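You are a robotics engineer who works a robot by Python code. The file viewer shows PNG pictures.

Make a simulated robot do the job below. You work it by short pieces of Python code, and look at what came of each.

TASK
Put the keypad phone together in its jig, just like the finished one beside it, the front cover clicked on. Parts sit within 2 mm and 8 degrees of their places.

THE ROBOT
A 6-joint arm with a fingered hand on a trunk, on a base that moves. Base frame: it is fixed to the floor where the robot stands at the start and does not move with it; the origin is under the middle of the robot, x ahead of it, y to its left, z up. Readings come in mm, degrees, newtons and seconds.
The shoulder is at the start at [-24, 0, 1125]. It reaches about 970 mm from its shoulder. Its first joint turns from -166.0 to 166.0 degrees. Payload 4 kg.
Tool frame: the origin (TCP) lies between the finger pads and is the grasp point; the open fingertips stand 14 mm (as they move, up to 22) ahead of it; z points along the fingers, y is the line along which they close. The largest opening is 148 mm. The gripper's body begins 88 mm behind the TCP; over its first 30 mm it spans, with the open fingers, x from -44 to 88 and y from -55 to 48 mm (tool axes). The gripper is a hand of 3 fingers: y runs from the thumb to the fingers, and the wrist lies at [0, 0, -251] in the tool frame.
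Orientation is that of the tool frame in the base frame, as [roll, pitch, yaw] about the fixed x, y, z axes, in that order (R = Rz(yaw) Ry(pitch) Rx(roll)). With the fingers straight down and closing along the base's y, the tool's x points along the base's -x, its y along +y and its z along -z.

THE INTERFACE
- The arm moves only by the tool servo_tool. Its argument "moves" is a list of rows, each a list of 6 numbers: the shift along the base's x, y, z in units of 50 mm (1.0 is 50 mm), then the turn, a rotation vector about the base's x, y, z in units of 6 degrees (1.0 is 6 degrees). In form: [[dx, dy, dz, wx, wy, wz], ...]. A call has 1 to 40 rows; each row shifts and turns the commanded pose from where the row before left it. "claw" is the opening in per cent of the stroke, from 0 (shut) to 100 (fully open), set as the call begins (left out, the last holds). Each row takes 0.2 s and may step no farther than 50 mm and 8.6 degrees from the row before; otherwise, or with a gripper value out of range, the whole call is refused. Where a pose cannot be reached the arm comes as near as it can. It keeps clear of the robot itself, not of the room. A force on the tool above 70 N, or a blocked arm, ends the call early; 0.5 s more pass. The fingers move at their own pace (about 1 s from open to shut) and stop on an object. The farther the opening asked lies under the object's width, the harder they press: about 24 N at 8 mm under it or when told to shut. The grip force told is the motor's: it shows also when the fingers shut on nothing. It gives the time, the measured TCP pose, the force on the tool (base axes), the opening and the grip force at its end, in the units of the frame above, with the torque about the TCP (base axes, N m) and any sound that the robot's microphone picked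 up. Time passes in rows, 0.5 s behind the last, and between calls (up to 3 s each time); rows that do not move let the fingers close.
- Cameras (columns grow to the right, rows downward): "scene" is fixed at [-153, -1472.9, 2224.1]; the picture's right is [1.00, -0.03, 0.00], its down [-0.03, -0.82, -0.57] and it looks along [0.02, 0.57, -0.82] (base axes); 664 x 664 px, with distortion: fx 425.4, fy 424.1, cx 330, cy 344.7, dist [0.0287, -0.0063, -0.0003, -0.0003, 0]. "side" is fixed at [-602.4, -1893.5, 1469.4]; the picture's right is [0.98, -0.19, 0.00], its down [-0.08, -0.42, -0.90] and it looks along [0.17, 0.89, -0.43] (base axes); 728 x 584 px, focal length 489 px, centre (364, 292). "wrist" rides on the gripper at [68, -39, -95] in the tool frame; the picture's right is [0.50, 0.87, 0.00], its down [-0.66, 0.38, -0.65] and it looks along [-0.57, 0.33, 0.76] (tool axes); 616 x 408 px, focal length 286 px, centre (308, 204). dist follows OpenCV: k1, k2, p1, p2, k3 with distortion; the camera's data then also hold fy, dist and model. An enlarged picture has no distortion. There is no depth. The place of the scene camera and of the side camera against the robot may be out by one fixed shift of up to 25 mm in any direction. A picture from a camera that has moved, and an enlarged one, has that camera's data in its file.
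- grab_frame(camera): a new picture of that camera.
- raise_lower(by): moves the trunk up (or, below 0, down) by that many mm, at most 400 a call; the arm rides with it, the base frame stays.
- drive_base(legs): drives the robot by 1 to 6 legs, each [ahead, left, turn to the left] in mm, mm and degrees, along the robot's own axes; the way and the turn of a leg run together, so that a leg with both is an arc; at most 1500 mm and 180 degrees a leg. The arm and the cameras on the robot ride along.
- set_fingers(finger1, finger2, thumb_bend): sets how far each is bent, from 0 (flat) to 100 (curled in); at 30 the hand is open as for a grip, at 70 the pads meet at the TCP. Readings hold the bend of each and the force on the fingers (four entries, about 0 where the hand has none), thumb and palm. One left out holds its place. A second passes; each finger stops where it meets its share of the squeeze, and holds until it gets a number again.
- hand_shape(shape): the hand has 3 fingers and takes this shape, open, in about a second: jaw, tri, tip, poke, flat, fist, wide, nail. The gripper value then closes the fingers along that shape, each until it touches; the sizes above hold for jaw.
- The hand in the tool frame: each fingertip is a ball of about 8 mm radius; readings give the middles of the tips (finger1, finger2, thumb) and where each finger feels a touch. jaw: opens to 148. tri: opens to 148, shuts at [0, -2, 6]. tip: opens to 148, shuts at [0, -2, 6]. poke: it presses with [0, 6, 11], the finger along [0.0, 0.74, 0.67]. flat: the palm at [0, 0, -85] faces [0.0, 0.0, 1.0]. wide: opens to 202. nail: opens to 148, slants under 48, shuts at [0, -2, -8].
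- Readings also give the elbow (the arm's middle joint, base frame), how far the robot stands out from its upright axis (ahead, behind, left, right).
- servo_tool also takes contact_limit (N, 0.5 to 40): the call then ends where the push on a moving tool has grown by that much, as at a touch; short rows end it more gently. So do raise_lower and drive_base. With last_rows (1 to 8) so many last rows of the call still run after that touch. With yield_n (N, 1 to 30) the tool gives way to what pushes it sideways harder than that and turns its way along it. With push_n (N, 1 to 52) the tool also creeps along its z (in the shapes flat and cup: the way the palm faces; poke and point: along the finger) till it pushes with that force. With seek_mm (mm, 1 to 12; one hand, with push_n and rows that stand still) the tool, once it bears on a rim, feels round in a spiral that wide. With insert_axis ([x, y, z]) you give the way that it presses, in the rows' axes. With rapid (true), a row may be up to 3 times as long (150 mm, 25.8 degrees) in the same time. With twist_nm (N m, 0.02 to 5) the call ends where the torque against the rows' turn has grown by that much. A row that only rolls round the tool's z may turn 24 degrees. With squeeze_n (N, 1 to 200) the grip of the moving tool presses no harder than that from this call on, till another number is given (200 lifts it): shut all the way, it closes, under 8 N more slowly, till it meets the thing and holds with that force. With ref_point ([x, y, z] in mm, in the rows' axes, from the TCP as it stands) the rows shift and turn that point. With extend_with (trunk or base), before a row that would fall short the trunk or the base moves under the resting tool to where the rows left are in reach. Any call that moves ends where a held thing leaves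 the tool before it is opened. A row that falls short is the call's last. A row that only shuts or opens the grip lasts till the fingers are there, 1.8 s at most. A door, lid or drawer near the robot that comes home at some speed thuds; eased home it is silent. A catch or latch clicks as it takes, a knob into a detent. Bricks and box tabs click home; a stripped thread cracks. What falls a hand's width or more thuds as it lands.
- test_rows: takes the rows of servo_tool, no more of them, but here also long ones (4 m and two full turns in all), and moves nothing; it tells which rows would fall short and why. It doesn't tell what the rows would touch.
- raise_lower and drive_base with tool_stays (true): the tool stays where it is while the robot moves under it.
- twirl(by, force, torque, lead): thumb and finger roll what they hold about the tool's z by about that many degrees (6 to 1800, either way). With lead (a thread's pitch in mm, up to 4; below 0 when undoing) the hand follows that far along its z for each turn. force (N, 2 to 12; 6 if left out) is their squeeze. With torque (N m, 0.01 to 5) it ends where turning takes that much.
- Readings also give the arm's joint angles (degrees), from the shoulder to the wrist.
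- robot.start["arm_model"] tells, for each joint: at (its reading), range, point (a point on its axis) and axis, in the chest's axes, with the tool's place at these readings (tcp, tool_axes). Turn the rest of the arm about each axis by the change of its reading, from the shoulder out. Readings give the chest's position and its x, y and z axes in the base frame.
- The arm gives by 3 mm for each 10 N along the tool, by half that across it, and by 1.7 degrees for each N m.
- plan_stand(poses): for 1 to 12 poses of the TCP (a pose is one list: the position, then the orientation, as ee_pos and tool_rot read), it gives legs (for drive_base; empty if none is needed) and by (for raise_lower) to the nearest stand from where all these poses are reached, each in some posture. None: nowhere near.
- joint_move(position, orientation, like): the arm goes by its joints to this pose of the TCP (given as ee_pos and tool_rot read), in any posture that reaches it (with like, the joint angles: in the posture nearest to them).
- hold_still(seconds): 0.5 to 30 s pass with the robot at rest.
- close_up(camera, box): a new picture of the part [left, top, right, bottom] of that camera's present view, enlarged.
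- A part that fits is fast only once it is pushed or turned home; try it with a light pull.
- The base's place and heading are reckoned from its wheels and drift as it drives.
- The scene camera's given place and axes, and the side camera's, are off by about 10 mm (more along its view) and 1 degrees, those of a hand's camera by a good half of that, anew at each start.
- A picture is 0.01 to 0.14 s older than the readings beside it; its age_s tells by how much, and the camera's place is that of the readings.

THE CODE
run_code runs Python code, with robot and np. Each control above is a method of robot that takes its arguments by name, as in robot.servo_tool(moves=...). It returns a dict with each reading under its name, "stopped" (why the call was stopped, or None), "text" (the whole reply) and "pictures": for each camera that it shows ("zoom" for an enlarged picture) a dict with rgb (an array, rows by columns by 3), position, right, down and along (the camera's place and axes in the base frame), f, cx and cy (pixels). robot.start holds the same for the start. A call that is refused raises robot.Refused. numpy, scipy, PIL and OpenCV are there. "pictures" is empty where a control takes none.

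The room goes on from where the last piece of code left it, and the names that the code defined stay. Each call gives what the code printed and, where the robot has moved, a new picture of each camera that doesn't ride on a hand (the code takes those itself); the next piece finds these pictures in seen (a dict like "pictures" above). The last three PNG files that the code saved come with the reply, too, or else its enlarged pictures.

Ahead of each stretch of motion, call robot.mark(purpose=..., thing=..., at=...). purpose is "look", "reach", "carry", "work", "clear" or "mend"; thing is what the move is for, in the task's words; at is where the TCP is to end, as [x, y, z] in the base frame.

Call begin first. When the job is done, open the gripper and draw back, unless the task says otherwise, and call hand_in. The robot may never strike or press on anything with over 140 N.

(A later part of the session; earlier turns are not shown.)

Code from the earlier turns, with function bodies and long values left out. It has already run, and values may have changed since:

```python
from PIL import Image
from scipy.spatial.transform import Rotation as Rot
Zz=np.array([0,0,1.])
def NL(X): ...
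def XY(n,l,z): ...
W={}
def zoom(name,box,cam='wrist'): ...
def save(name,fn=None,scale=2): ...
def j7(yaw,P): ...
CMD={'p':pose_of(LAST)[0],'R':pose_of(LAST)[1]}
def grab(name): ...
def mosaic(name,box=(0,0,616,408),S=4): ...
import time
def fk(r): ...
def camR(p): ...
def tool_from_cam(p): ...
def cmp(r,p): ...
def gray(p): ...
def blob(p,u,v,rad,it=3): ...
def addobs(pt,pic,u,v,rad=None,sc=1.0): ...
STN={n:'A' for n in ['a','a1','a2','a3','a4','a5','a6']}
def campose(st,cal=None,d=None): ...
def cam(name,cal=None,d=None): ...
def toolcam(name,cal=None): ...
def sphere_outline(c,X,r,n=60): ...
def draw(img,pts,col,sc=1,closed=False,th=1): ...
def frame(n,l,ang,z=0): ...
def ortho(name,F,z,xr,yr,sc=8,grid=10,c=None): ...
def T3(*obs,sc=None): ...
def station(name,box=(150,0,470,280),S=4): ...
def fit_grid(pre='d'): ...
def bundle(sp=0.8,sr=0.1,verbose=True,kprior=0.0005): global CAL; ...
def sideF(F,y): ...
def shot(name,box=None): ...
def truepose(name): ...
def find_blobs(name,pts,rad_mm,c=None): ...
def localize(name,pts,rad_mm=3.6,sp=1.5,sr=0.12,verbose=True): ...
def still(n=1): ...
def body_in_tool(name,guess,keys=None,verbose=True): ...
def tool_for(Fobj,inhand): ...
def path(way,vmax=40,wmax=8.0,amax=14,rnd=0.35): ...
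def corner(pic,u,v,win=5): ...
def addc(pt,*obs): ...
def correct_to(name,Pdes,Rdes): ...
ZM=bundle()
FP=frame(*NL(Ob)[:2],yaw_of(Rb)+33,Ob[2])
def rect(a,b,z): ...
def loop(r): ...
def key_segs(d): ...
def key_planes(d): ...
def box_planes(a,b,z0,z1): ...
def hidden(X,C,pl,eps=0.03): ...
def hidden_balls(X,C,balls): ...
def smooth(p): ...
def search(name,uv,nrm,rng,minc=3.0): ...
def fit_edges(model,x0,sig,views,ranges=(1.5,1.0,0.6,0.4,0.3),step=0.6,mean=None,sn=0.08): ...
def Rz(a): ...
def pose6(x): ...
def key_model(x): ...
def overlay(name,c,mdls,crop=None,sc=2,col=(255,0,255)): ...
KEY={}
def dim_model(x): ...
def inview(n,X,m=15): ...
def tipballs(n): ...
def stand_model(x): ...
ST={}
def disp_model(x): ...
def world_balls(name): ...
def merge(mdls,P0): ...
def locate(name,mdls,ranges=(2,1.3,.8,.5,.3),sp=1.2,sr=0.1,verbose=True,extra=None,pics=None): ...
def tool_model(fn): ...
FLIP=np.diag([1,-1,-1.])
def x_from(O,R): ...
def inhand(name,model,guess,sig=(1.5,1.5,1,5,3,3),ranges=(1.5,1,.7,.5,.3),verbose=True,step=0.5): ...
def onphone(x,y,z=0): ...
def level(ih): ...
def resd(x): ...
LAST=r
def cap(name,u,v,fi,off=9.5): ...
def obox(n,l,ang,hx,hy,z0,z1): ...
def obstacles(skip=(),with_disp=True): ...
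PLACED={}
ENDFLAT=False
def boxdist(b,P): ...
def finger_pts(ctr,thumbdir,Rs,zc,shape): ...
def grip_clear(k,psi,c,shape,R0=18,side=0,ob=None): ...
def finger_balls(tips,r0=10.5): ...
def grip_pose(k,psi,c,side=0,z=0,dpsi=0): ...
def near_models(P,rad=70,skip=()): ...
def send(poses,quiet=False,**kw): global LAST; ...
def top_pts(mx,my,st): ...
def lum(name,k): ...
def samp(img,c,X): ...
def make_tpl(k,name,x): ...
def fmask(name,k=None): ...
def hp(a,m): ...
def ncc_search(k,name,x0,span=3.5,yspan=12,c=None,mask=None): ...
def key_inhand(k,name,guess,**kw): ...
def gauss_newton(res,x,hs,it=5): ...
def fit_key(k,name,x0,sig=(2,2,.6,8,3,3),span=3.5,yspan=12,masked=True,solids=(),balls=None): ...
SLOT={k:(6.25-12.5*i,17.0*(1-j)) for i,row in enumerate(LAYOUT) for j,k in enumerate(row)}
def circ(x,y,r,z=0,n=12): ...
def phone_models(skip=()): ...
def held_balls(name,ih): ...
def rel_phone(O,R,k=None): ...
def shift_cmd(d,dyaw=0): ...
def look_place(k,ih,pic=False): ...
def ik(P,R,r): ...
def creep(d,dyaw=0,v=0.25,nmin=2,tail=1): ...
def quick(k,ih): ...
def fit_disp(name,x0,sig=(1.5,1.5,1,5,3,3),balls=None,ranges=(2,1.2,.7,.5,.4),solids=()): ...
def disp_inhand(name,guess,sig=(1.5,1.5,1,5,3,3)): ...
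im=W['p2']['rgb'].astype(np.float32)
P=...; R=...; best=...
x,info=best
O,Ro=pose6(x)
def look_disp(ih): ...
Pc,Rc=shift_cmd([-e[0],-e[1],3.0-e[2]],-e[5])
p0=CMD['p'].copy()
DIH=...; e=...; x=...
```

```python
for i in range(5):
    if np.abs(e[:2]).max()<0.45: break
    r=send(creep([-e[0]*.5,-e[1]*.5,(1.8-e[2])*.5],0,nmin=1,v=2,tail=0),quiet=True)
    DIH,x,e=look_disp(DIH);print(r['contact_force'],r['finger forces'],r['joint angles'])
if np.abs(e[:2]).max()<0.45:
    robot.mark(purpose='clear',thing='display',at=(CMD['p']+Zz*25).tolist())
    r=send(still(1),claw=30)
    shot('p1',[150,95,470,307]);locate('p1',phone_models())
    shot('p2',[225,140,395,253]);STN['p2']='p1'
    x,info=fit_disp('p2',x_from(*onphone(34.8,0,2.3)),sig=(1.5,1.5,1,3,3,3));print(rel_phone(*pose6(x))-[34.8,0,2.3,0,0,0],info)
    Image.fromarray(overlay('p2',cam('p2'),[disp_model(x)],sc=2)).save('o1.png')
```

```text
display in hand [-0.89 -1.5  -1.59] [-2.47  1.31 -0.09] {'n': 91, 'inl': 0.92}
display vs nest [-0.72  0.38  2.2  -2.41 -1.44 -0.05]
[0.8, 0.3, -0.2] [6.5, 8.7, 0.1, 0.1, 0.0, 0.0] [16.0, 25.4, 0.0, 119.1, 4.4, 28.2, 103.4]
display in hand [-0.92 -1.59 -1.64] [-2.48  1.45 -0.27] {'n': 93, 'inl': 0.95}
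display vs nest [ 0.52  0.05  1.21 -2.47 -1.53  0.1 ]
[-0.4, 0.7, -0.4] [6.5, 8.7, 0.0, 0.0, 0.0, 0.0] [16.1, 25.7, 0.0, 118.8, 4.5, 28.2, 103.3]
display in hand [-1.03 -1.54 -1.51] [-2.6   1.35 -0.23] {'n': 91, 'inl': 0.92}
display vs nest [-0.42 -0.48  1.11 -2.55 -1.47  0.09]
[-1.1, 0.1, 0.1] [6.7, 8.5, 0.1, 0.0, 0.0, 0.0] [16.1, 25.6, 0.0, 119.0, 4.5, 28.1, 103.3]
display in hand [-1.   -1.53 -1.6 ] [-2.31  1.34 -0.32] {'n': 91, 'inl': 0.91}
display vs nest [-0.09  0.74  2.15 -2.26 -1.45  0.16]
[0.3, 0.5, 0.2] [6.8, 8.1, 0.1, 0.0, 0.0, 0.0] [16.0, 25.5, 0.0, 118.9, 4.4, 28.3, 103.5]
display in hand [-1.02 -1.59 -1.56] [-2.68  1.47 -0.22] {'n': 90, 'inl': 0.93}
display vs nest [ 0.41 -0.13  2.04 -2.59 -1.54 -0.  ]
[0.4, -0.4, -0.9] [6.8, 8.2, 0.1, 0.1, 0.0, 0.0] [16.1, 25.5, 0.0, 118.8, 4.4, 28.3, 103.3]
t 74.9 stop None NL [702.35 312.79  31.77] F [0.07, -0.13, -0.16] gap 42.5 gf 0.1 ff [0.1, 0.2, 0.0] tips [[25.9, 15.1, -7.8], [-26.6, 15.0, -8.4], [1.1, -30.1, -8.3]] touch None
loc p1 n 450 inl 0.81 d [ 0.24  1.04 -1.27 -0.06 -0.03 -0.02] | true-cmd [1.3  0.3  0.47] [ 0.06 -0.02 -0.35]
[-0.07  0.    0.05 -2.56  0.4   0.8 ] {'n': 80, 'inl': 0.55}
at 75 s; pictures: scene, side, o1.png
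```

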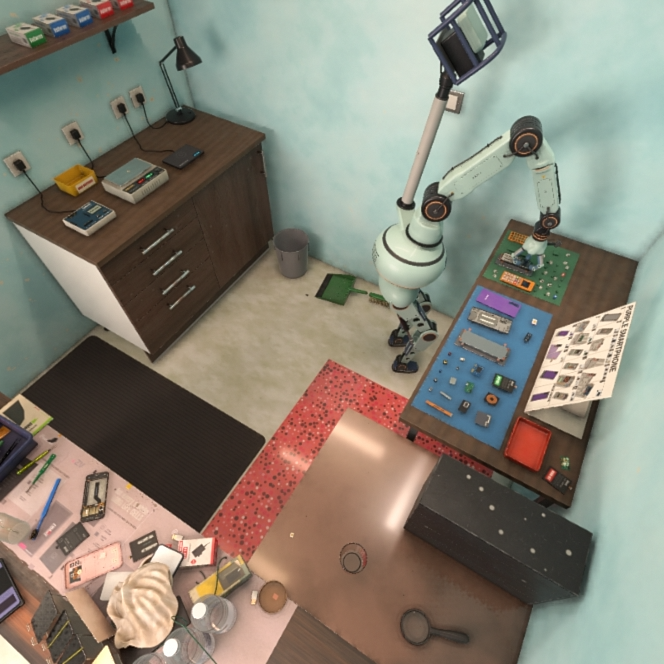

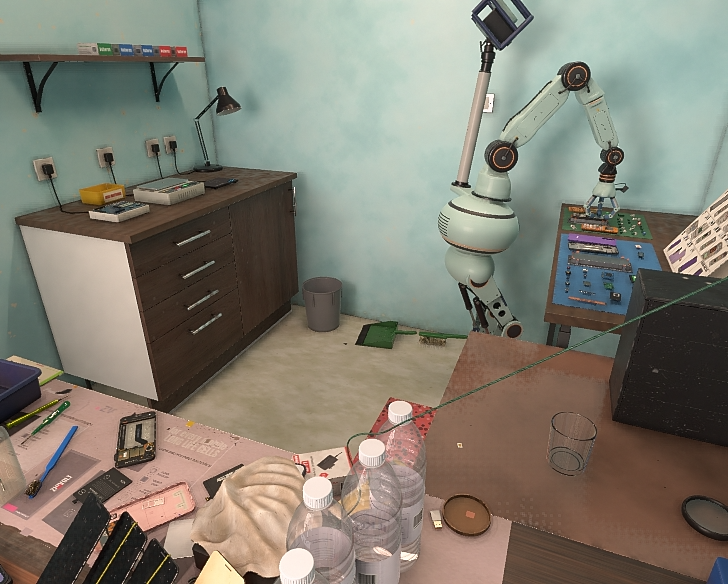

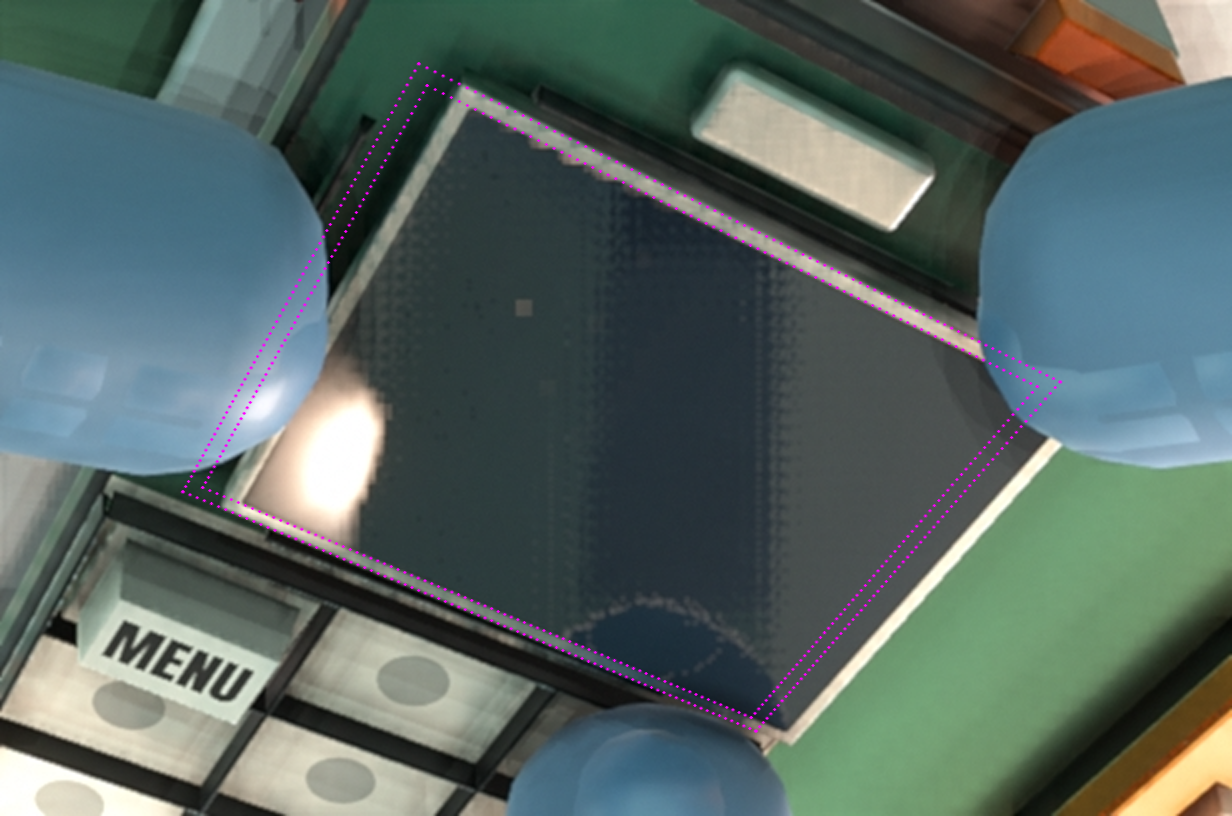

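```python
x,info=fit_disp('p2',x_from(*onphone(34.8,-3,3)),sig=(1.5,1.5,1,3,3,3));e=rel_phone(*pose6(x))-[34.8,0,2.3,0,0,0];print(e,info)
Rp=FP[1]@Rot.from_euler('x',9,degrees=True).as_matrix()@FLIP
def ph(x,y,z): return onphone(x,y,z)[0]
yedge=e[1]-22
y0=yedge-3.7-3.5
robot.mark(purpose='mend',thing='display',at=ph(34.8,-25.2,2.8).tolist())
bias=FP[1]@np.array([-0.4,-0.5,0])
p0=CMD['p'].copy()
r=send([(p0+Zz*5,CMD['R']),(ph(34.8,y0*.4,11)+bias,FP[1]@Rot.from_euler('x',4,degrees=True).as_matrix()@FLIP),(ph(34.8,y0*.85,11)+bias,Rp)])
r=send([(ph(34.8,y0,z)+bias,Rp) for z in (10,9,7,4.5,3.0)],claw=16)
shot('p1',[150,60,470,272]);locate('p1',phone_models()+[disp_model(x)])
P,R=truepose('p1');print([rel_phone(P+R@(np.array(t)+[0,0,8]),R)[:3] for t in LAST['fingertips']])
save('p1')
```

```text
[ 0.33 -2.61  0.7  -2.81  0.    0.97] {'n': 135, 'inl': 0.94}
t 76.0 stop None NL [701.81 288.47  38.97] F [0.1, 0.1, 0.1] gap 43.0 gf 0.0 ff [0.1, 0.0, 0.0] tips [[25.9, 15.1, -7.8], [-26.6, 15.0, -8.4], [1.1, -30.1, -8.3]] touch None
t 77.4 stop None NL [700.67 281.77  29.07] F [0.8, -0.3, -0.1] gap 22.0 gf 0.1 ff [0.1, 0.1, 0.0] tips [[14.4, 7.8, -8.3], [-14.9, 8.8, -9.2], [-0.8, -19.5, -8.4]] touch None
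loc p1 n 352 inl 0.82 d [-0.4   1.12 -0.54  0.08  0.16 -0.1 ] | true-cmd [ 1.16  0.05 -0.68] [0.29 0.17 0.01]
[array([ 49.74, -39.38,   1.3 ]), array([ 20.44, -40.52,   2.19]), array([ 34.56, -12.45,   5.83])]
at 77 s; pictures: scene, side, p1.png
```

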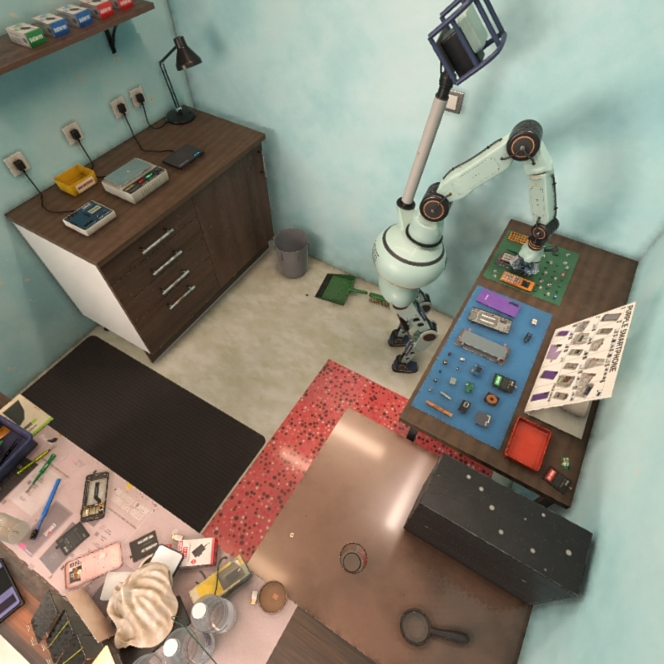

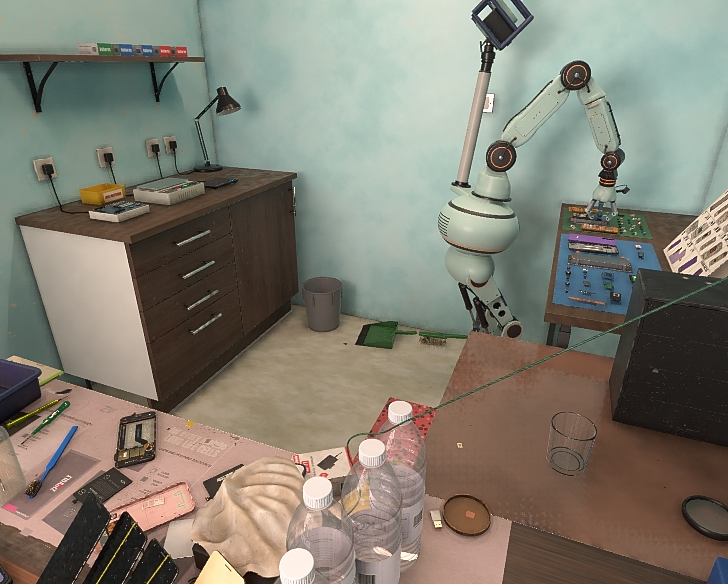

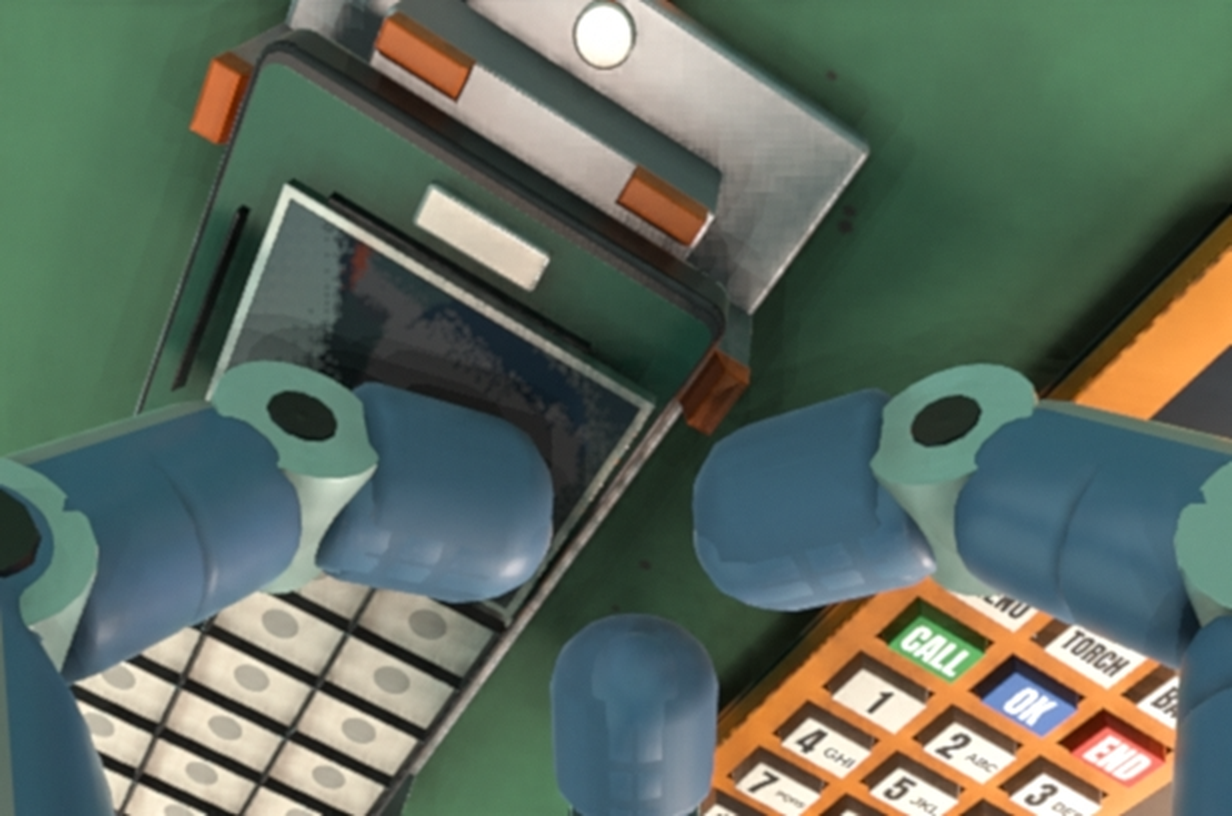

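```python
p0=CMD['p'].copy();R0=CMD['R'].copy()
r=send([(p0+FP[1][:,1]*s,R0) for s in (4,7.5,9.3,10.4,11.3,12.0,12.0)])
shot('p1',[150,60,470,272]);locate('p1',phone_models())
P,R=truepose('p1');print([rel_phone(P+R@(np.array(t)+[0,0,8]),R)[:3] for t in LAST['fingertips']])
shot('p2',[190,100,400,239]);STN['p2']='p1'
x,info=fit_disp('p2',x_from(*onphone(34.8,-.5,2.5)),sig=(1.5,1.5,1,3,3,3));e=rel_phone(*pose6(x))-[34.8,0,2.3,0,0,0];print(e,info)
Image.fromarray(overlay('p2',cam('p2'),[disp_model(x)],sc=2)).save('o1.png')
```

```text
t 78.9 stop None NL [701.48 295.77  30.67] F [-0.2, 1.4, 0.2] gap 22.5 gf 0.0 ff [0.0, 0.0, 0.0] tips [[17.0, 10.3, -7.5], [-16.5, 9.9, -8.1], [0.4, -20.2, -8.9]] touch None
loc p1 n 259 inl 0.68 d [-0.54  0.87 -0.56 -0.   -0.02 -0.07] | true-cmd [ 1.23 -0.86 -0.13] [0.18 0.05 0.09]
[array([ 52.91, -30.41,   0.71]), array([ 19.41, -30.17,   1.45]), array([36.28, -0.55,  6.96])]
[ 0.51 -1.24  1.19 -2.11 -0.1   0.04] {'n': 124, 'inl': 0.98}
at 79 s; pictures: scene, side, o1.png
```

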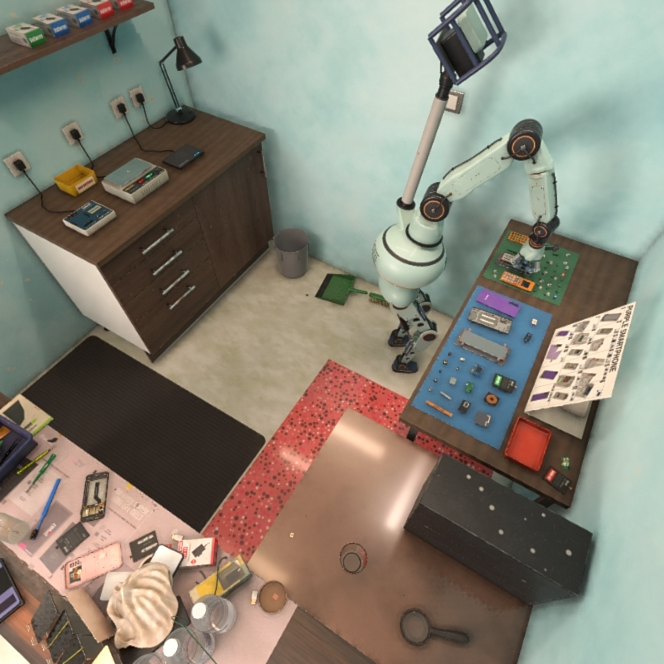

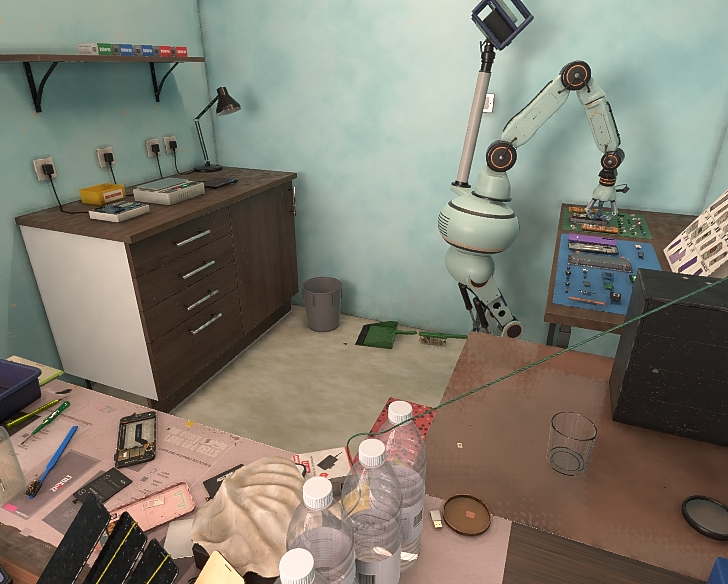

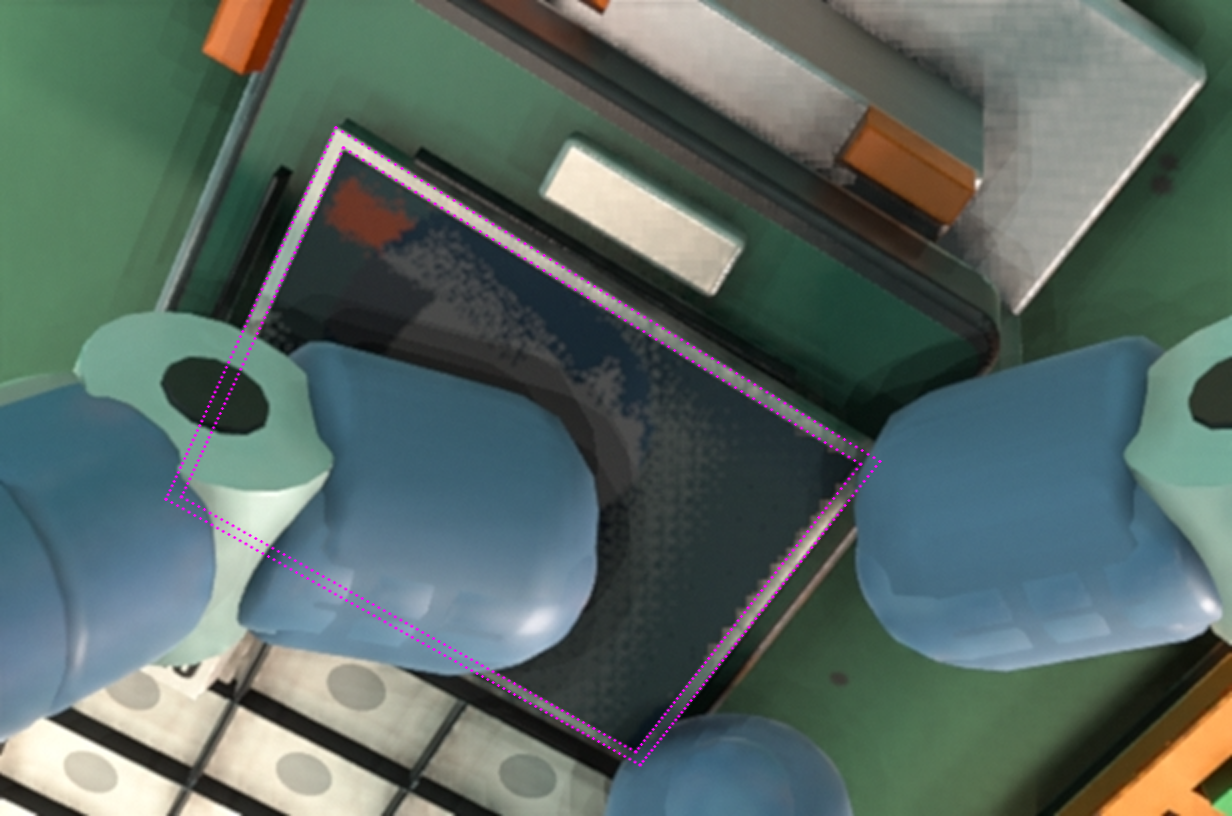

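```python
p0=CMD['p'].copy()
r=send([(p0+FP[1][:,1]*s,R0) for s in (0.8,1.6,1.6)])
shot('p1',[150,60,470,272]);locate('p1',phone_models())
shot('p2',[190,100,400,239]);STN['p2']='p1'
x,info=fit_disp('p2',x_from(*onphone(34.8,0,2.3)),sig=(1.5,1.5,1,3,3,3));e=rel_phone(*pose6(x))-[34.8,0,2.3,0,0,0];print(e,info)
Image.fromarray(overlay('p2',cam('p2'),[disp_model(x)],sc=2)).save('o1.png')
zoom('x1',[583,200,618,228],'side');save('x1',scale=1.4)
```

```text
t 79.6 stop None NL [700.33 296.81  30.77] F [0.2, -0.2, -0.7] gap 22.6 gf 0.0 ff [0.2, 0.2, 0.0] tips [[17.0, 10.3, -7.5], [-16.5, 9.9, -8.1], [0.4, -20.2, -8.9]] touch None
loc p1 n 263 inl 0.65 d [ 1.01  0.79 -0.3  -0.01 -0.06 -0.12] | true-cmd [ 1.3  -0.3  -0.11] [0.16 0.06 0.05]
[ 0.46  0.46  0.25  0.44 -0.15 -0.2 ] {'n': 123, 'inl': 0.98}
at 80 s; pictures: scene, side, o1.png, x1.png
```

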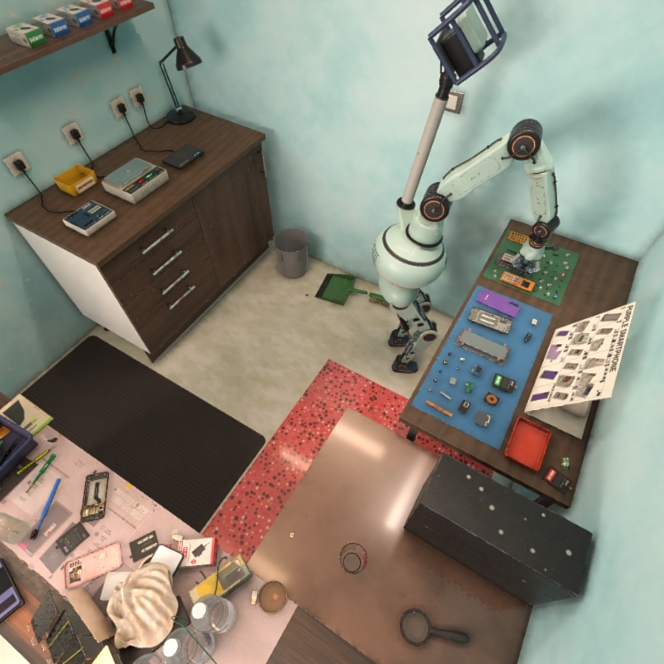

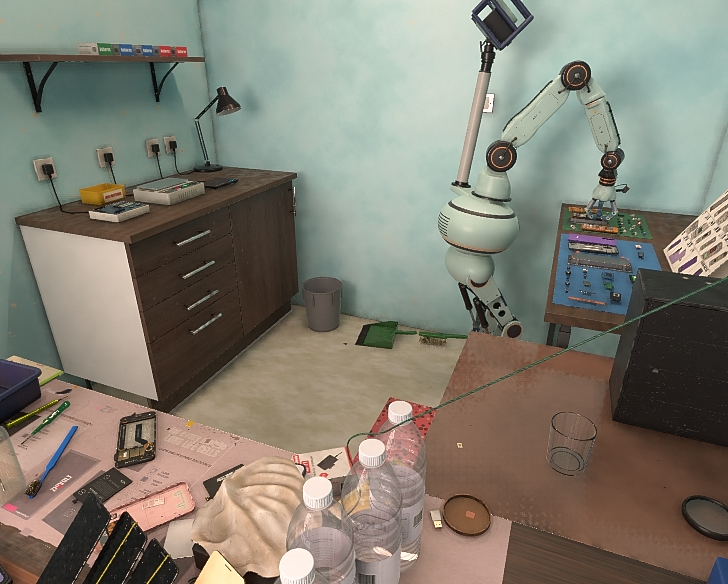

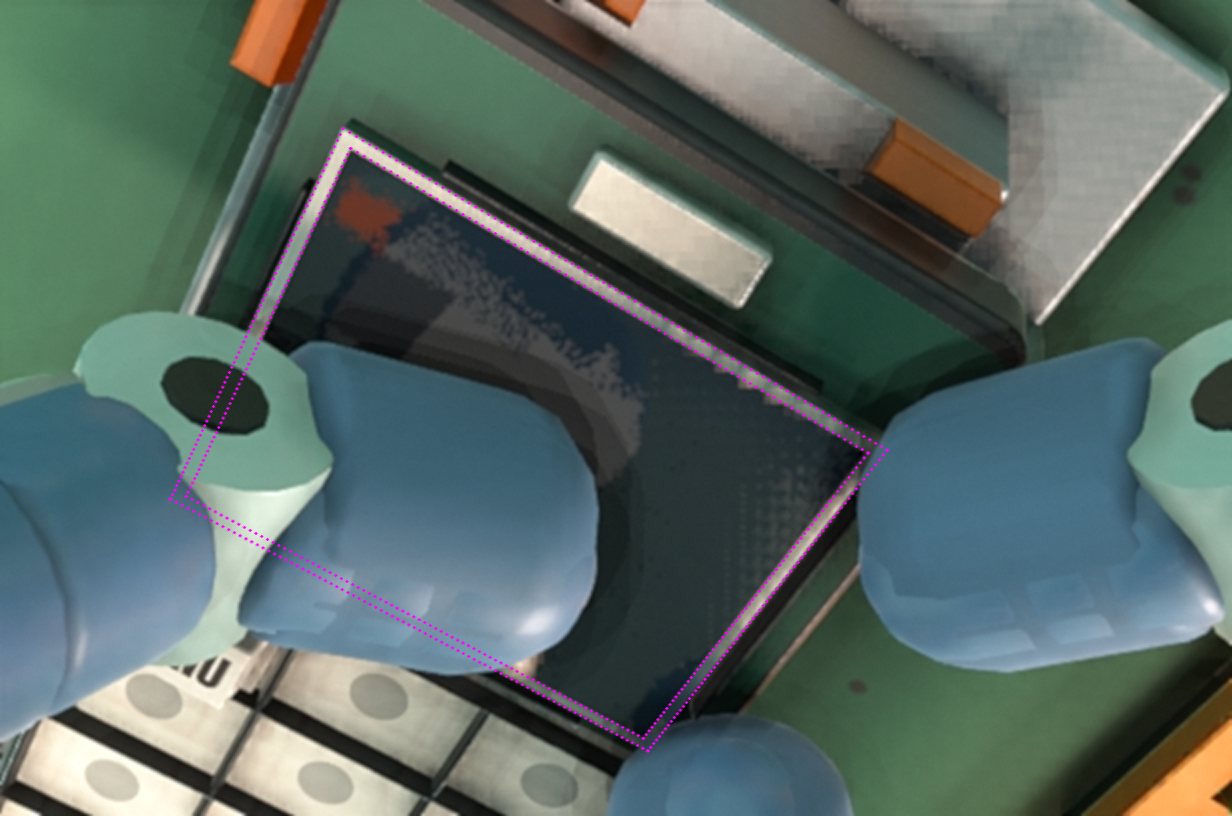

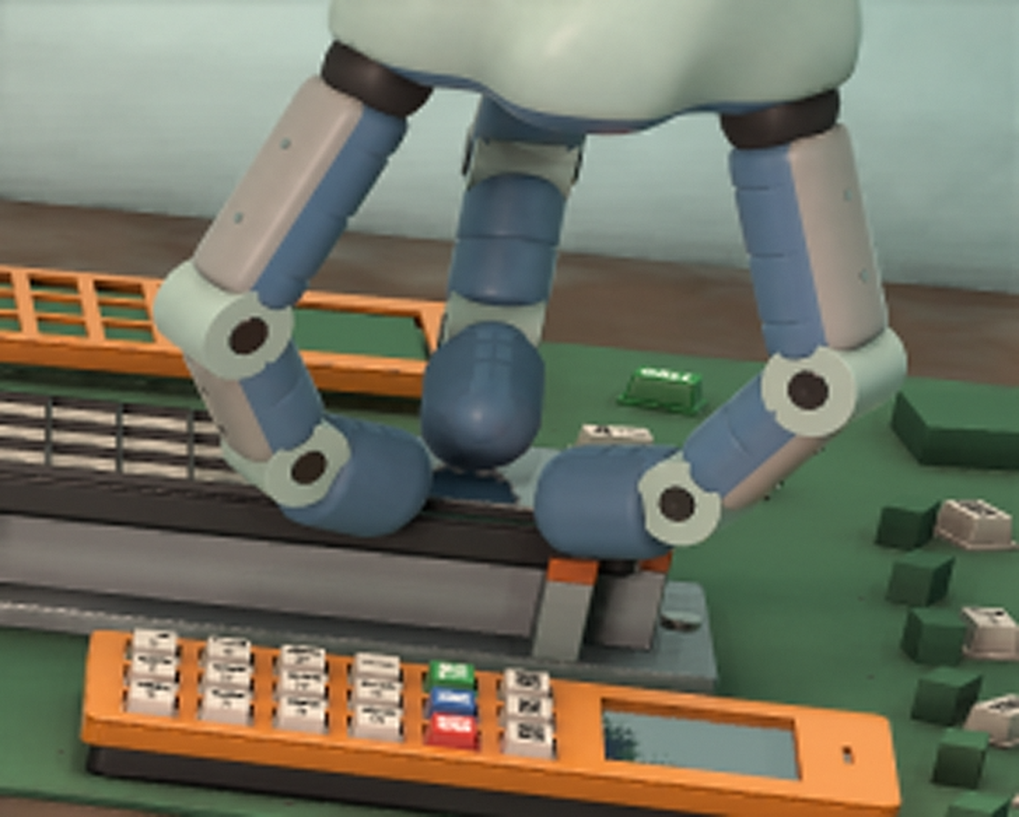

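```python
DISP=x.copy()
NA,NW=4.7,5.4
def obstacles(skip=(),keys=True):
    ob={}
    for k,x in ST.items(): ob[f'st{k}']=obox(x[0],x[1],x[2],3.3,5.5,0,8)
    for k,x in KEY.items():
        if k in skip or k in PLACED or not keys: continue
        z=x[2]-ZM
        if k=='END' and not ENDFLAT: ob[k]=obox(861,357,-30,5.3,8,0,14);continue
        ob[k]=obox(x[0],x[1],x[3],4.0,6.2,z,z+6.2)
    ob['dstand']=obox(802.7,483.4,8.7,11,13.5,0,8)
    ob['bstand']=obox(651.9,409.1,-4.2,58,21,0,8)
    ob['jigbase']=obox(666.5,314.1,0,81.5,32,0,4.5);ob['jig']=obox(666.5,314.1,0,71,31,0,29)
    ob['fin']=obox(707.5,216,-1.3,66.5,28.5,0,12);ob['cover']=obox(653,496,3,66.5,28.5,0,10)
    return ob
def arms(ctr,td,R,z=7.7):
    a=np.radians(td+np.array([0,120,-120]));u=np.c_[np.cos(a),np.sin(a)];s=np.linspace(0,1,8)
    dr=np.r_[21.5*s,21.5+7,21.5+14];dz=np.r_[8*s,8+10,8+20]
    P=ctr+u[:,None,:]*(R+dr)[None,:,None];return np.concatenate([P,np.broadcast_to((z+dz)[None,:,None],(3,len(dr),1))],-1).reshape(-1,3)
def nails(ctr,td,R):
    a=np.radians(td+np.array([0,120,-120]));u=np.c_[np.cos(a),np.sin(a)];v=np.c_[-u[:,1],u[:,0]]
    P=ctr+u[:,None,:]*(R-NA)+v[:,None,:]*np.linspace(-NW,NW,7)[None,:,None];return np.c_[P.reshape(-1,2),np.full(21,.5)]
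def rectpts(n,l,ang,hx,hy):
    q=np.array([[a*hx,b*hy] for a in(-1,-.5,0,.5,1) for b in(-1,-.5,0,.5,1) if max(abs(a),abs(b))==1]);return np.c_[np.array([n,l])+q@Rz(ang)[:2,:2].T,np.full(len(q),.5)]
def grip_eval(x,psi,dx,dy,dp,R0,ob):
    """dx,dy: where the key's middle ends up, from where it lies (key axes)"""
    c=-2.6 if psi%180==0 else -0.5;td=x[3]+psi+dp;u=np.array([np.cos(np.radians(td)),np.sin(np.radians(td))])
    kc=x[:2]+Rz(x[3])[:2,:2]@[dx,dy];ctr=kc+u*c;z=x[2]-ZM;zz=np.array([0,0,z])
    A0,A1,N0=arms(ctr,td,R0)+zz,arms(ctr,td,12.7)+zz,nails(ctr,td,R0)+zz
    own=min(boxdist(obox(x[0],x[1],x[3],5.27,7.52,z,z+1),N0).min(),boxdist(obox(x[0],x[1],x[3],3.7,5.95,z,z+6.2),A0).min()-7.5)
    K1=rectpts(*kc,x[3]+dp,5.27,7.52)+zz;N1=nails(ctr,td,12.7)+zz
    pre=fin=9;who=None
    for n,b in ob.items():
        if np.hypot(*(b[0]-ctr))>50+b[2].max(): continue
        p=min(boxdist(b,A0).min()-8,boxdist(b,N0).min()-.3);f=min(boxdist(b,A1).min()-8,boxdist(b,N1).min()-.3)
        if z<4 and n[:2]=='st' and boxdist(b,K1).min()<0.05: f=-5
        if min(p+.5,f)<min(pre+.5,fin): who=n
        pre=min(pre,p);fin=min(fin,f)
    return own,pre,fin,who,ctr,td
def best_grip(k,psi,ob,seed=0,cap=1.5,n=500):
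    x=KEY[k];rng=np.random.default_rng(seed)
    def sc(p):
        own,pre,fin,*_=grip_eval(x,psi,*p,ob)
        return min(pre+.5,fin,cap)+3*min(own-2.0,0)-0.08*np.hypot(p[0],p[1])-0.03*abs(p[2])-0.02*abs(p[3]-19)
    lo=np.array([-4,-4,-14,16.5]);hi=np.array([4,4,14,22]);p=np.array([0,0,0,18.5]);s=sc(p)
    for i in range(n):
        q=(lo+(hi-lo)*rng.random(4)) if i<n//3 else np.clip(p+rng.normal(size=4)*[1,1,3,.8]*(1.05-i/n),lo,hi);t=sc(q)
        if t>s: p,s=q,t
    return p,grip_eval(x,psi,*p,ob)
t0=time.time()
for k in KEY:
    if k in PLACED or k in('END','OK','*'): continue
    ob=obstacles(keys=False);ob2=obstacles(skip=(k,));print(k,round(KEY[k][3]))
    for psi in (0,90,180,270):
        p,ev=best_grip(k,psi,ob,n=350);e2=grip_eval(KEY[k],psi,*p,ob2)
        if min(ev[1]+.5,ev[2])>-2: print('    psi',psi,'p',p.round(1),'own/pre/fin',np.round(ev[:3],1),ev[3],'| with keys',np.round(e2[1:3],1),e2[3],'J7',round(j7(ev[5]-33+270,XY(*KEY[k][:3]))))
print(time.time()-t0)
```

```text
6 69
    psi 0 p [ 0.   0.   0.  18.5] own/pre/fin [4.8 6.  6.3] fin | with keys [1.4 2.5] 0 J7 114
    psi 90 p [-0.6  1.4 14.  16.5] own/pre/fin [2.5 1.  3.1] fin | with keys [1.  3.1] fin J7 10
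    psi 270 p [ -4.    4.  -14.   19.7] own/pre/fin [ 2.6 -0.2  0.8] fin | with keys [-4.2 -1.8] 0 J7 -142
0 -66
    psi 0 p [-0.  -0.  -2.8 16.5] own/pre/fin [2.8 1.  3.2] jig | with keys [-2.3 -1.1] 6 J7 -103
    psi 90 p [-0.   0.1  7.5 18.2] own/pre/fin [4.2 1.  1.9] fin | with keys [-5.1 -3.2] 6 J7 156
    psi 270 p [  0.8  -0.1 -12.6  16.5] own/pre/fin [ 2.  -1.2 -0.2] jig | with keys [-1.2 -0.2] jig J7 -4
1 9
    psi 0 p [ 4.  -3.  14.  20.3] own/pre/fin [2.9 1.4 0.4] st(1, 5) | with keys [0.9 0.4] st(1, 5) J7 159
    psi 180 p [ -4.    4.  -11.8  19.8] own/pre/fin [ 2.1 -0.2  0.4] st(2, 4) | with keys [-0.2  0.4] st(2, 4) J7 5
    psi 270 p [ 1.3 -0.9 -7.5 17.6] own/pre/fin [2.5 1.  1.6] st(2, 4) | with keys [1.  1.6] st(2, 4) J7 -90
9 -13
5 115
    psi 90 p [ -3.9  -1.3 -14.   17.8] own/pre/fin [2.  1.1 1.5] st(1, 3) | with keys [1.1 1.5] st(1, 3) J7 -4
    psi 180 p [-2.2 -1.  -0.  18.9] own/pre/fin [3.8 1.9 1.6] st(1, 3) | with keys [-1.9  0.1] TORCH J7 -108
    psi 270 p [-1.5 -2.9 14.  18.8] own/pre/fin [ 2.1 -1.9 -1.4] st(1, 4) | with keys [-1.9 -1.4] st(1, 4) J7 148
TORCH -36
    psi 0 p [ 4.   1.3 -0.9 19. ] own/pre/fin [ 2.8 -0.7 -0.4] st(0, 3) | with keys [-0.7 -0.4] st(0, 3) J7 -134
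    psi 90 p [ 1.4 -4.   9.2 20.3] own/pre/fin [2.2 0.9 1.4] st(0, 3) | with keys [-0.   1.4] 9 J7 126
    psi 270 p [  4.    4.  -14.   20.5] own/pre/fin [ 2.   0.7 -0. ] st(0, 3) | with keys [-5.6 -3. ] 5 J7 -31
8 4
    psi 90 p [ 1.2 -3.4  0.1 19.3] own/pre/fin [2.1 3.  1.6] st(1, 2) | with keys [3.  1.6] st(1, 2) J7 98
    psi 180 p [ 4. -4. 14. 20.] own/pre/fin [ 2.  -1.5 -1.1] st(1, 2) | with keys [-8.  -7.4] END J7 -6
7 11
    psi 0 p [ 4.  -3.9 14.  20.7] own/pre/fin [ 2.6 -0.1 -0.8] st(0, 2) | with keys [-0.1 -0.8] st(0, 2) J7 171
    psi 180 p [ -1.4   4.  -13.9  19.1] own/pre/fin [2.  0.2 0.8] st(1, 1) | with keys [0.2 0.8] st(1, 1) J7 19
    psi 270 p [ 3.1 -1.6 -9.4 19.3] own/pre/fin [2.2 1.1 1.5] st(0, 2) | with keys [1.1 1.5] st(0, 2) J7 -76
BACK 25
    psi 0 p [ 3.7  0.7  0.1 18.2] own/pre/fin [2.7 2.1 1.5] st(0, 0) | with keys [2.1 1.5] st(0, 0) J7 178
    psi 90 p [ 4.   1.4 14.  19.8] own/pre/fin [ 2.  -0.4 -0.2] st(1, 0) | with keys [-0.4 -0.2] st(1, 0) J7 74
    psi 270 p [ 3.9  3.6 -9.9 19.7] own/pre/fin [2.  3.6 1.5] st(0, 0) | with keys [0.4 1.5] # J7 -82
# 177
    psi 0 p [ 0.1  0.1 -4.5 17.6] own/pre/fin [3.9 1.  2.2] st(0, 0) | with keys [-2.7 -1.6] 4 J7 35
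    psi 90 p [ 0.   0.   0.  18.5] own/pre/fin [4.6 7.  9. ] dstand | with keys [-6.2 -4.1] 4 J7 -60
    psi 180 p [ 0.   0.   0.  18.5] own/pre/fin [4.8 9.  9. ] None | with keys [-1.6 -0.8] 4 J7 -150
    psi 270 p [ 0.  -0.1  6.3 18.3] own/pre/fin [4.5 1.  2.2] st(0, 0) | with keys [0.2 2.1] BACK J7 114
4 97
    psi 0 p [  1.2  -0.2 -14.   16.5] own/pre/fin [3.2 1.  2.1] bstand | with keys [-4.2 -3. ] # J7 126
    psi 90 p [ 0.   0.   0.  18.5] own/pre/fin [4.6 9.  9. ] None | with keys [-2.6 -1.3] # J7 22
    psi 180 p [-0.   0.   3.7 17.6] own/pre/fin [3.9 1.  2.5] cover | with keys [1.  2.5] cover J7 -72
    psi 270 p [-4.   1.2 14.  17.7] own/pre/fin [ 2.  -1.8  0. ] cover | with keys [-1.8 -0. ] cover J7 -172
CALL 75
    psi 180 p [ 0.1 -0.1 -6.1 16.7] own/pre/fin [2.9 1.  3. ] cover | with keys [1. 3.] cover J7 -36
    psi 270 p [-2.2  1.3 12.9 17.6] own/pre/fin [2.1 1.  1.8] dstand | with keys [1.  1.8] dstand J7 -145
3 111
    psi 0 p [ 0.1 -0.2  5.9 16.5] own/pre/fin [2.8 1.  2.5] st(1, 0) | with keys [1.  2.5] st(1, 0) J7 87
    psi 90 p [ 0.   0.   0.  18.5] own/pre/fin [4.6 5.5 6.2] st(2, 0) | with keys [3.8 3.8] * J7 2
    psi 180 p [  0.8   1.4 -14.   17. ] own/pre/fin [2.2 1.  1.9] st(2, 0) | with keys [-1.6 -1. ] * J7 -74
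    psi 270 p [ 0.   0.   0.  18.5] own/pre/fin [4.6 6.4 6.9] st(2, 0) | with keys [6. 6.] * J7 -178
2 124
    psi 0 p [ 0.   0.   0.  18.5] own/pre/fin [4.8 9.  9. ] None | with keys [9 9] None J7 83
    psi 90 p [ 0.   0.   0.  18.5] own/pre/fin [4.6 1.1 4.7] dstand | with keys [1.1 4.7] dstand J7 -7
    psi 180 p [ 0.  -0.1 -6.8 19.1] own/pre/fin [5.3 1.  3. ] dstand | with keys [1. 3.] dstand J7 -90
    psi 270 p [ 0.   0.   0.  18.5] own/pre/fin [4.6 9.  9. ] None | with keys [9 9] None J7 173
22.299600839614868
at 80 s; pictures: none, as the robot has not moved
```

```python
def best_grip(k,psi,ob,seed=0,cap=1.5,n=500,rng_xy=4,Rmax=22,dpmax=14,own_min=2.0):
    x=KEY[k];rng=np.random.default_rng(seed)
    def sc(p):
        own,pre,fin,*_=grip_eval(x,psi,*p,ob)
        return min(pre+.5,fin,cap)+3*min(own-own_min,0)-0.08*np.hypot(p[0],p[1])-0.04*abs(p[2])-0.02*abs(p[3]-18.5)
    lo=np.array([-rng_xy,-rng_xy,-dpmax,16.5]);hi=np.array([rng_xy,rng_xy,dpmax,Rmax]);p=np.array([0,0,0,18.5]);s=sc(p)
    for i in range(n):
        q=(lo+(hi-lo)*rng.random(4)) if i<n//3 else np.clip(p+rng.normal(size=4)*[1,1,3,.8]*(1.05-i/n),lo,hi);t=sc(q)
        if t>s: p,s=q,t
    return p,grip_eval(x,psi,*p,ob)
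for psi in (0,90,180,270):
    p,ev=best_grip('9',psi,obstacles(skip=('9','TORCH','1','5')),n=1800,rng_xy=12,Rmax=30,dpmax=15);print('9',psi,p.round(1),np.round(ev[:3],1),ev[3])
# END
obsE={'a5':[(142-30+np.array(u)/8,150-30+np.array(v)/8) for u,v in [((140,),(113,)),((285,),(98,))]]}
best=None
for yaw in (-45,-35,-25):
    for tilt in (30,40,50):
        for dn in (-1.5,0,1.5):
            x0=np.array([861.5+dn,358.5,ZM+5,yaw,tilt,0])
            x,info=fit_edges(key_model,x0,[3,3,2,15,15,15],[(n,cam(n),None) for n in('a5','B','C')],ranges=(2.5,1.5,1,.6,.4))
            if best is None or info['inl']>best[1]['inl']: best=(x,info)
print(best[0]-[0,0,ZM,0,0,0],best[1]['inl']);KEY['END']=best[0]
O,R=pose6(best[0]);print(NL(O+rect(5.27,7.52,0)@R.T)-[0,0,ZM],NL(R[:,2]))
Image.fromarray(np.hstack([overlay(n,cam(n),[key_model(best[0])],crop=420) for n in('a5','B','C')])).save('o1.png')
def min_z(k,psi,others,Ropen=17.5):
    c=-2.6 if psi%180==0 else -0.5
    if psi%90: c=-2.6 if (psi%120) in(0,60) else -0.5
    base=[b for b in (0,90,180,270) if (b-psi)%120==0][0];c=-2.6 if base%180==0 else -0.5
    u=np.array([np.cos(np.radians(base)),np.sin(np.radians(base))]);ctr=np.array(SLOT[k])+u*c
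    A=np.vstack([arms(ctr,base,R,8) for R in(12.7,15,Ropen)]);Nn_=np.vstack([nails(ctr,base,R) for R in(12.7,15,Ropen)]);z=1.9
    bs=[obox(*SLOT[o],0,3.9,6.15,0,6.2) for o in others]+[obox(34.8,0,0,18,22,0,2.5),obox(58.5,0,0,2.3,7,0,2.8)]
    for b in bs:
        while z<7 and (boxdist(b,A+[0,0,z]).min()<7.7 or boxdist(b,Nn_+[0,0,z]).min()<0.3): z+=0.25
    return z
ZM_={(k,psi,o):min_z(k,psi,[o] if o!=k else []) for k in SLOT for psi in(0,90,180,270) for o in SLOT}
ALLOW={'6':[0],'0':[0,90],'1':[270],'5':[90,180],'TORCH':[90],'8':[90],'7':[270,180],'BACK':[0,270],'#':[0,90,180,270],'4':[180],'CALL':[180,270],'3':[0,90,270],'2':[0,90,180,270],'OK':[0,90,180,270],'*':[0,90,180,270],'END':[0,90,180,270],'9':[0,90,180,270]}
PRE=[('6','0'),('4','#'),('TORCH','5'),('TORCH','9'),('1','9')]
def cost(order,verbose=False):
    pos={k:i for i,k in enumerate(order)};c=sum(20 for a,b in PRE if pos[a]>pos[b]);done=['MENU'];out=[]
    for k in order:
        z,psi=min((max(ZM_[k,psi,o] for o in done+[k]),psi) for psi in (ALLOW[k] if k!='9' else [0]));c+=z;done.append(k);out.append((k,psi,z))
    return (c,out) if verbose else c
rng=np.random.default_rng(1);res=[]
for rep in range(6):
    o=list(ALLOW);rng.shuffle(o);c=cost(o)
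    for it in range(5000):
        q=o[:];a=q.pop(rng.integers(17));q.insert(rng.integers(17),a);d=cost(q)
        if d<c+rng.exponential(1.5*(1-it/5000)+.01): o,c=q,d
    res.append(cost(o,True))
for r_ in sorted(res,key=lambda t:t[0])[:3]: print(r_)
```

```text
9 0 [ 7.6  2.2 -0.1 20.2] [ 2.  -2.7 -2.2] st(0, 5)
9 90 [ 4.1 -1.2 14.4 17.7] [ 2.1 -5.4 -4. ] fin
9 180 [-7.7 -0.2  0.  18.6] [ 2.  -4.5 -5. ] st(0, 4)
9 270 [ 12.   -4.8 -14.7  27.6] [2.2 0.1 0.6] st(1, 4)
[864.28 361.16   6.09 -15.26  56.24   1.24] 0.53
[[870.55 363.84  12.24]
 [860.36 366.51  12.44]
 [858.01 358.49  -0.06]
 [868.21 355.81  -0.26]] [-0.2  -0.81  0.56]
(74.3, [('BACK', 0, 2.4), ('6', 0, 1.9), ('7', 180, 1.9), ('0', 0, 1.9), ('OK', 0, 1.9), ('TORCH', 90, 6.15), ('1', 270, 2.4), ('5', 90, 2.4), ('END', 0, 6.15), ('4', 180, 6.15), ('#', 270, 4.15), ('2', 0, 6.15), ('*', 0, 6.15), ('8', 90, 6.15), ('9', 0, 6.15), ('3', 0, 6.15), ('CALL', 180, 6.15)])
(75.8, [('4', 180, 1.9), ('*', 180, 1.9), ('8', 90, 1.9), ('3', 0, 1.9), ('2', 90, 2.4), ('7', 180, 6.15), ('#', 0, 1.9), ('CALL', 180, 6.15), ('BACK', 0, 2.4), ('TORCH', 90, 6.15), ('5', 90, 6.15), ('6', 0, 6.15), ('1', 270, 6.15), ('9', 0, 6.15), ('OK', 0, 6.15), ('0', 0, 6.15), ('END', 0, 6.15)])
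(76.3, [('6', 0, 1.9), ('4', 180, 1.9), ('BACK', 0, 2.4), ('0', 0, 1.9), ('OK', 0, 1.9), ('CALL', 180, 6.15), ('1', 270, 6.15), ('#', 270, 2.4), ('TORCH', 90, 6.15), ('3', 0, 6.15), ('*', 90, 2.4), ('7', 180, 6.15), ('2', 0, 6.15), ('END', 0, 6.15), ('5', 90, 6.15), ('9', 0, 6.15), ('8', 90, 6.15)])
at 80 s; pictures: o1.png
```

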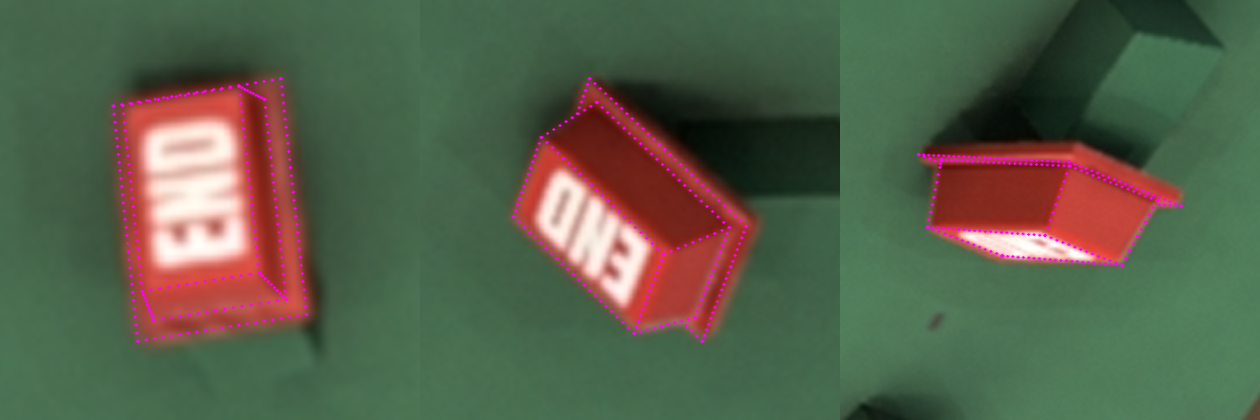

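```python
ALLOW={'6':[90],'0':[90],'1':[270],'5':[90,180],'TORCH':[90],'8':[90],'7':[270],'BACK':[270],'#':[90,180,270],'4':[180],'CALL':[180],'3':[90],'2':[90,180],'OK':[90,180,270],'*':[90,180,270],'END':[180],'9':[270]}
PRE=[('6','0'),('4','#'),('#','BACK'),('TORCH','5'),('1','9'),('*','END'),('5','9'),('8','END')]
JP={(k,psi):j7(KEY[k][3]+psi-33+270,XY(*KEY[k][:3])) for k in ALLOW for psi in (90,180,270)};JQ={90:107,180:17,270:-73}
def cost(order,verbose=False):
    pos={k:i for i,(k,_) in enumerate(order)};c=sum(20 for a,b in PRE if pos[a]>pos[b]);done=['MENU'];out=[];j=103
    for k,psi in order:
        z=max(ZM_[k,psi,o] for o in done+[k]);c+=z+0.012*(abs(JP[k,psi]-j)+abs(JQ[psi]-JP[k,psi]));j=JQ[psi];done.append(k);out.append((k,psi,z))
    return (c,out) if verbose else c
res=[]
for rep in range(8):
    o=[(k,v[0]) for k,v in ALLOW.items()];c=cost(o)
    for it in range(12000):
        q=o[:];a=q.pop(rng.integers(17));a=(a[0],int(rng.choice(ALLOW[a[0]])));q.insert(rng.integers(17),a);d=cost(q)
        if d<c+rng.exponential(1.2*(1-it/12000)+.01): o,c=q,d
    res.append(cost(o,True))
for r_ in sorted(res,key=lambda t:t[0])[:3]: print(r_)
```

```text
(np.float64(97.78262685737727), [('4', 180, 1.9), ('6', 90, 2.4), ('0', 90, 4.15), ('TORCH', 90, 6.15), ('*', 90, 2.4), ('#', 270, 2.4), ('BACK', 270, 2.4), ('2', 180, 1.9), ('5', 90, 6.15), ('OK', 90, 6.15), ('8', 90, 6.15), ('END', 180, 6.15), ('1', 270, 6.15), ('9', 270, 6.15), ('7', 270, 6.15), ('CALL', 180, 6.15), ('3', 90, 6.15)])
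(np.float64(97.78262685737727), [('4', 180, 1.9), ('6', 90, 2.4), ('0', 90, 4.15), ('*', 90, 2.4), ('TORCH', 90, 6.15), ('#', 270, 2.4), ('BACK', 270, 2.4), ('2', 180, 1.9), ('5', 90, 6.15), ('OK', 90, 6.15), ('8', 90, 6.15), ('END', 180, 6.15), ('1', 270, 6.15), ('7', 270, 6.15), ('9', 270, 6.15), ('CALL', 180, 6.15), ('3', 90, 6.15)])
(np.float64(98.00504426554672), [('*', 90, 1.9), ('8', 90, 1.9), ('END', 180, 1.9), ('1', 270, 2.4), ('4', 180, 6.15), ('#', 90, 2.4), ('OK', 90, 1.9), ('6', 90, 2.4), ('TORCH', 90, 6.15), ('5', 180, 6.15), ('9', 270, 6.15), ('BACK', 270, 6.15), ('7', 270, 6.15), ('2', 180, 6.15), ('CALL', 180, 6.15), ('3', 90, 6.15), ('0', 90, 6.15)])
at 80 s; pictures: none, as the robot has not moved
```

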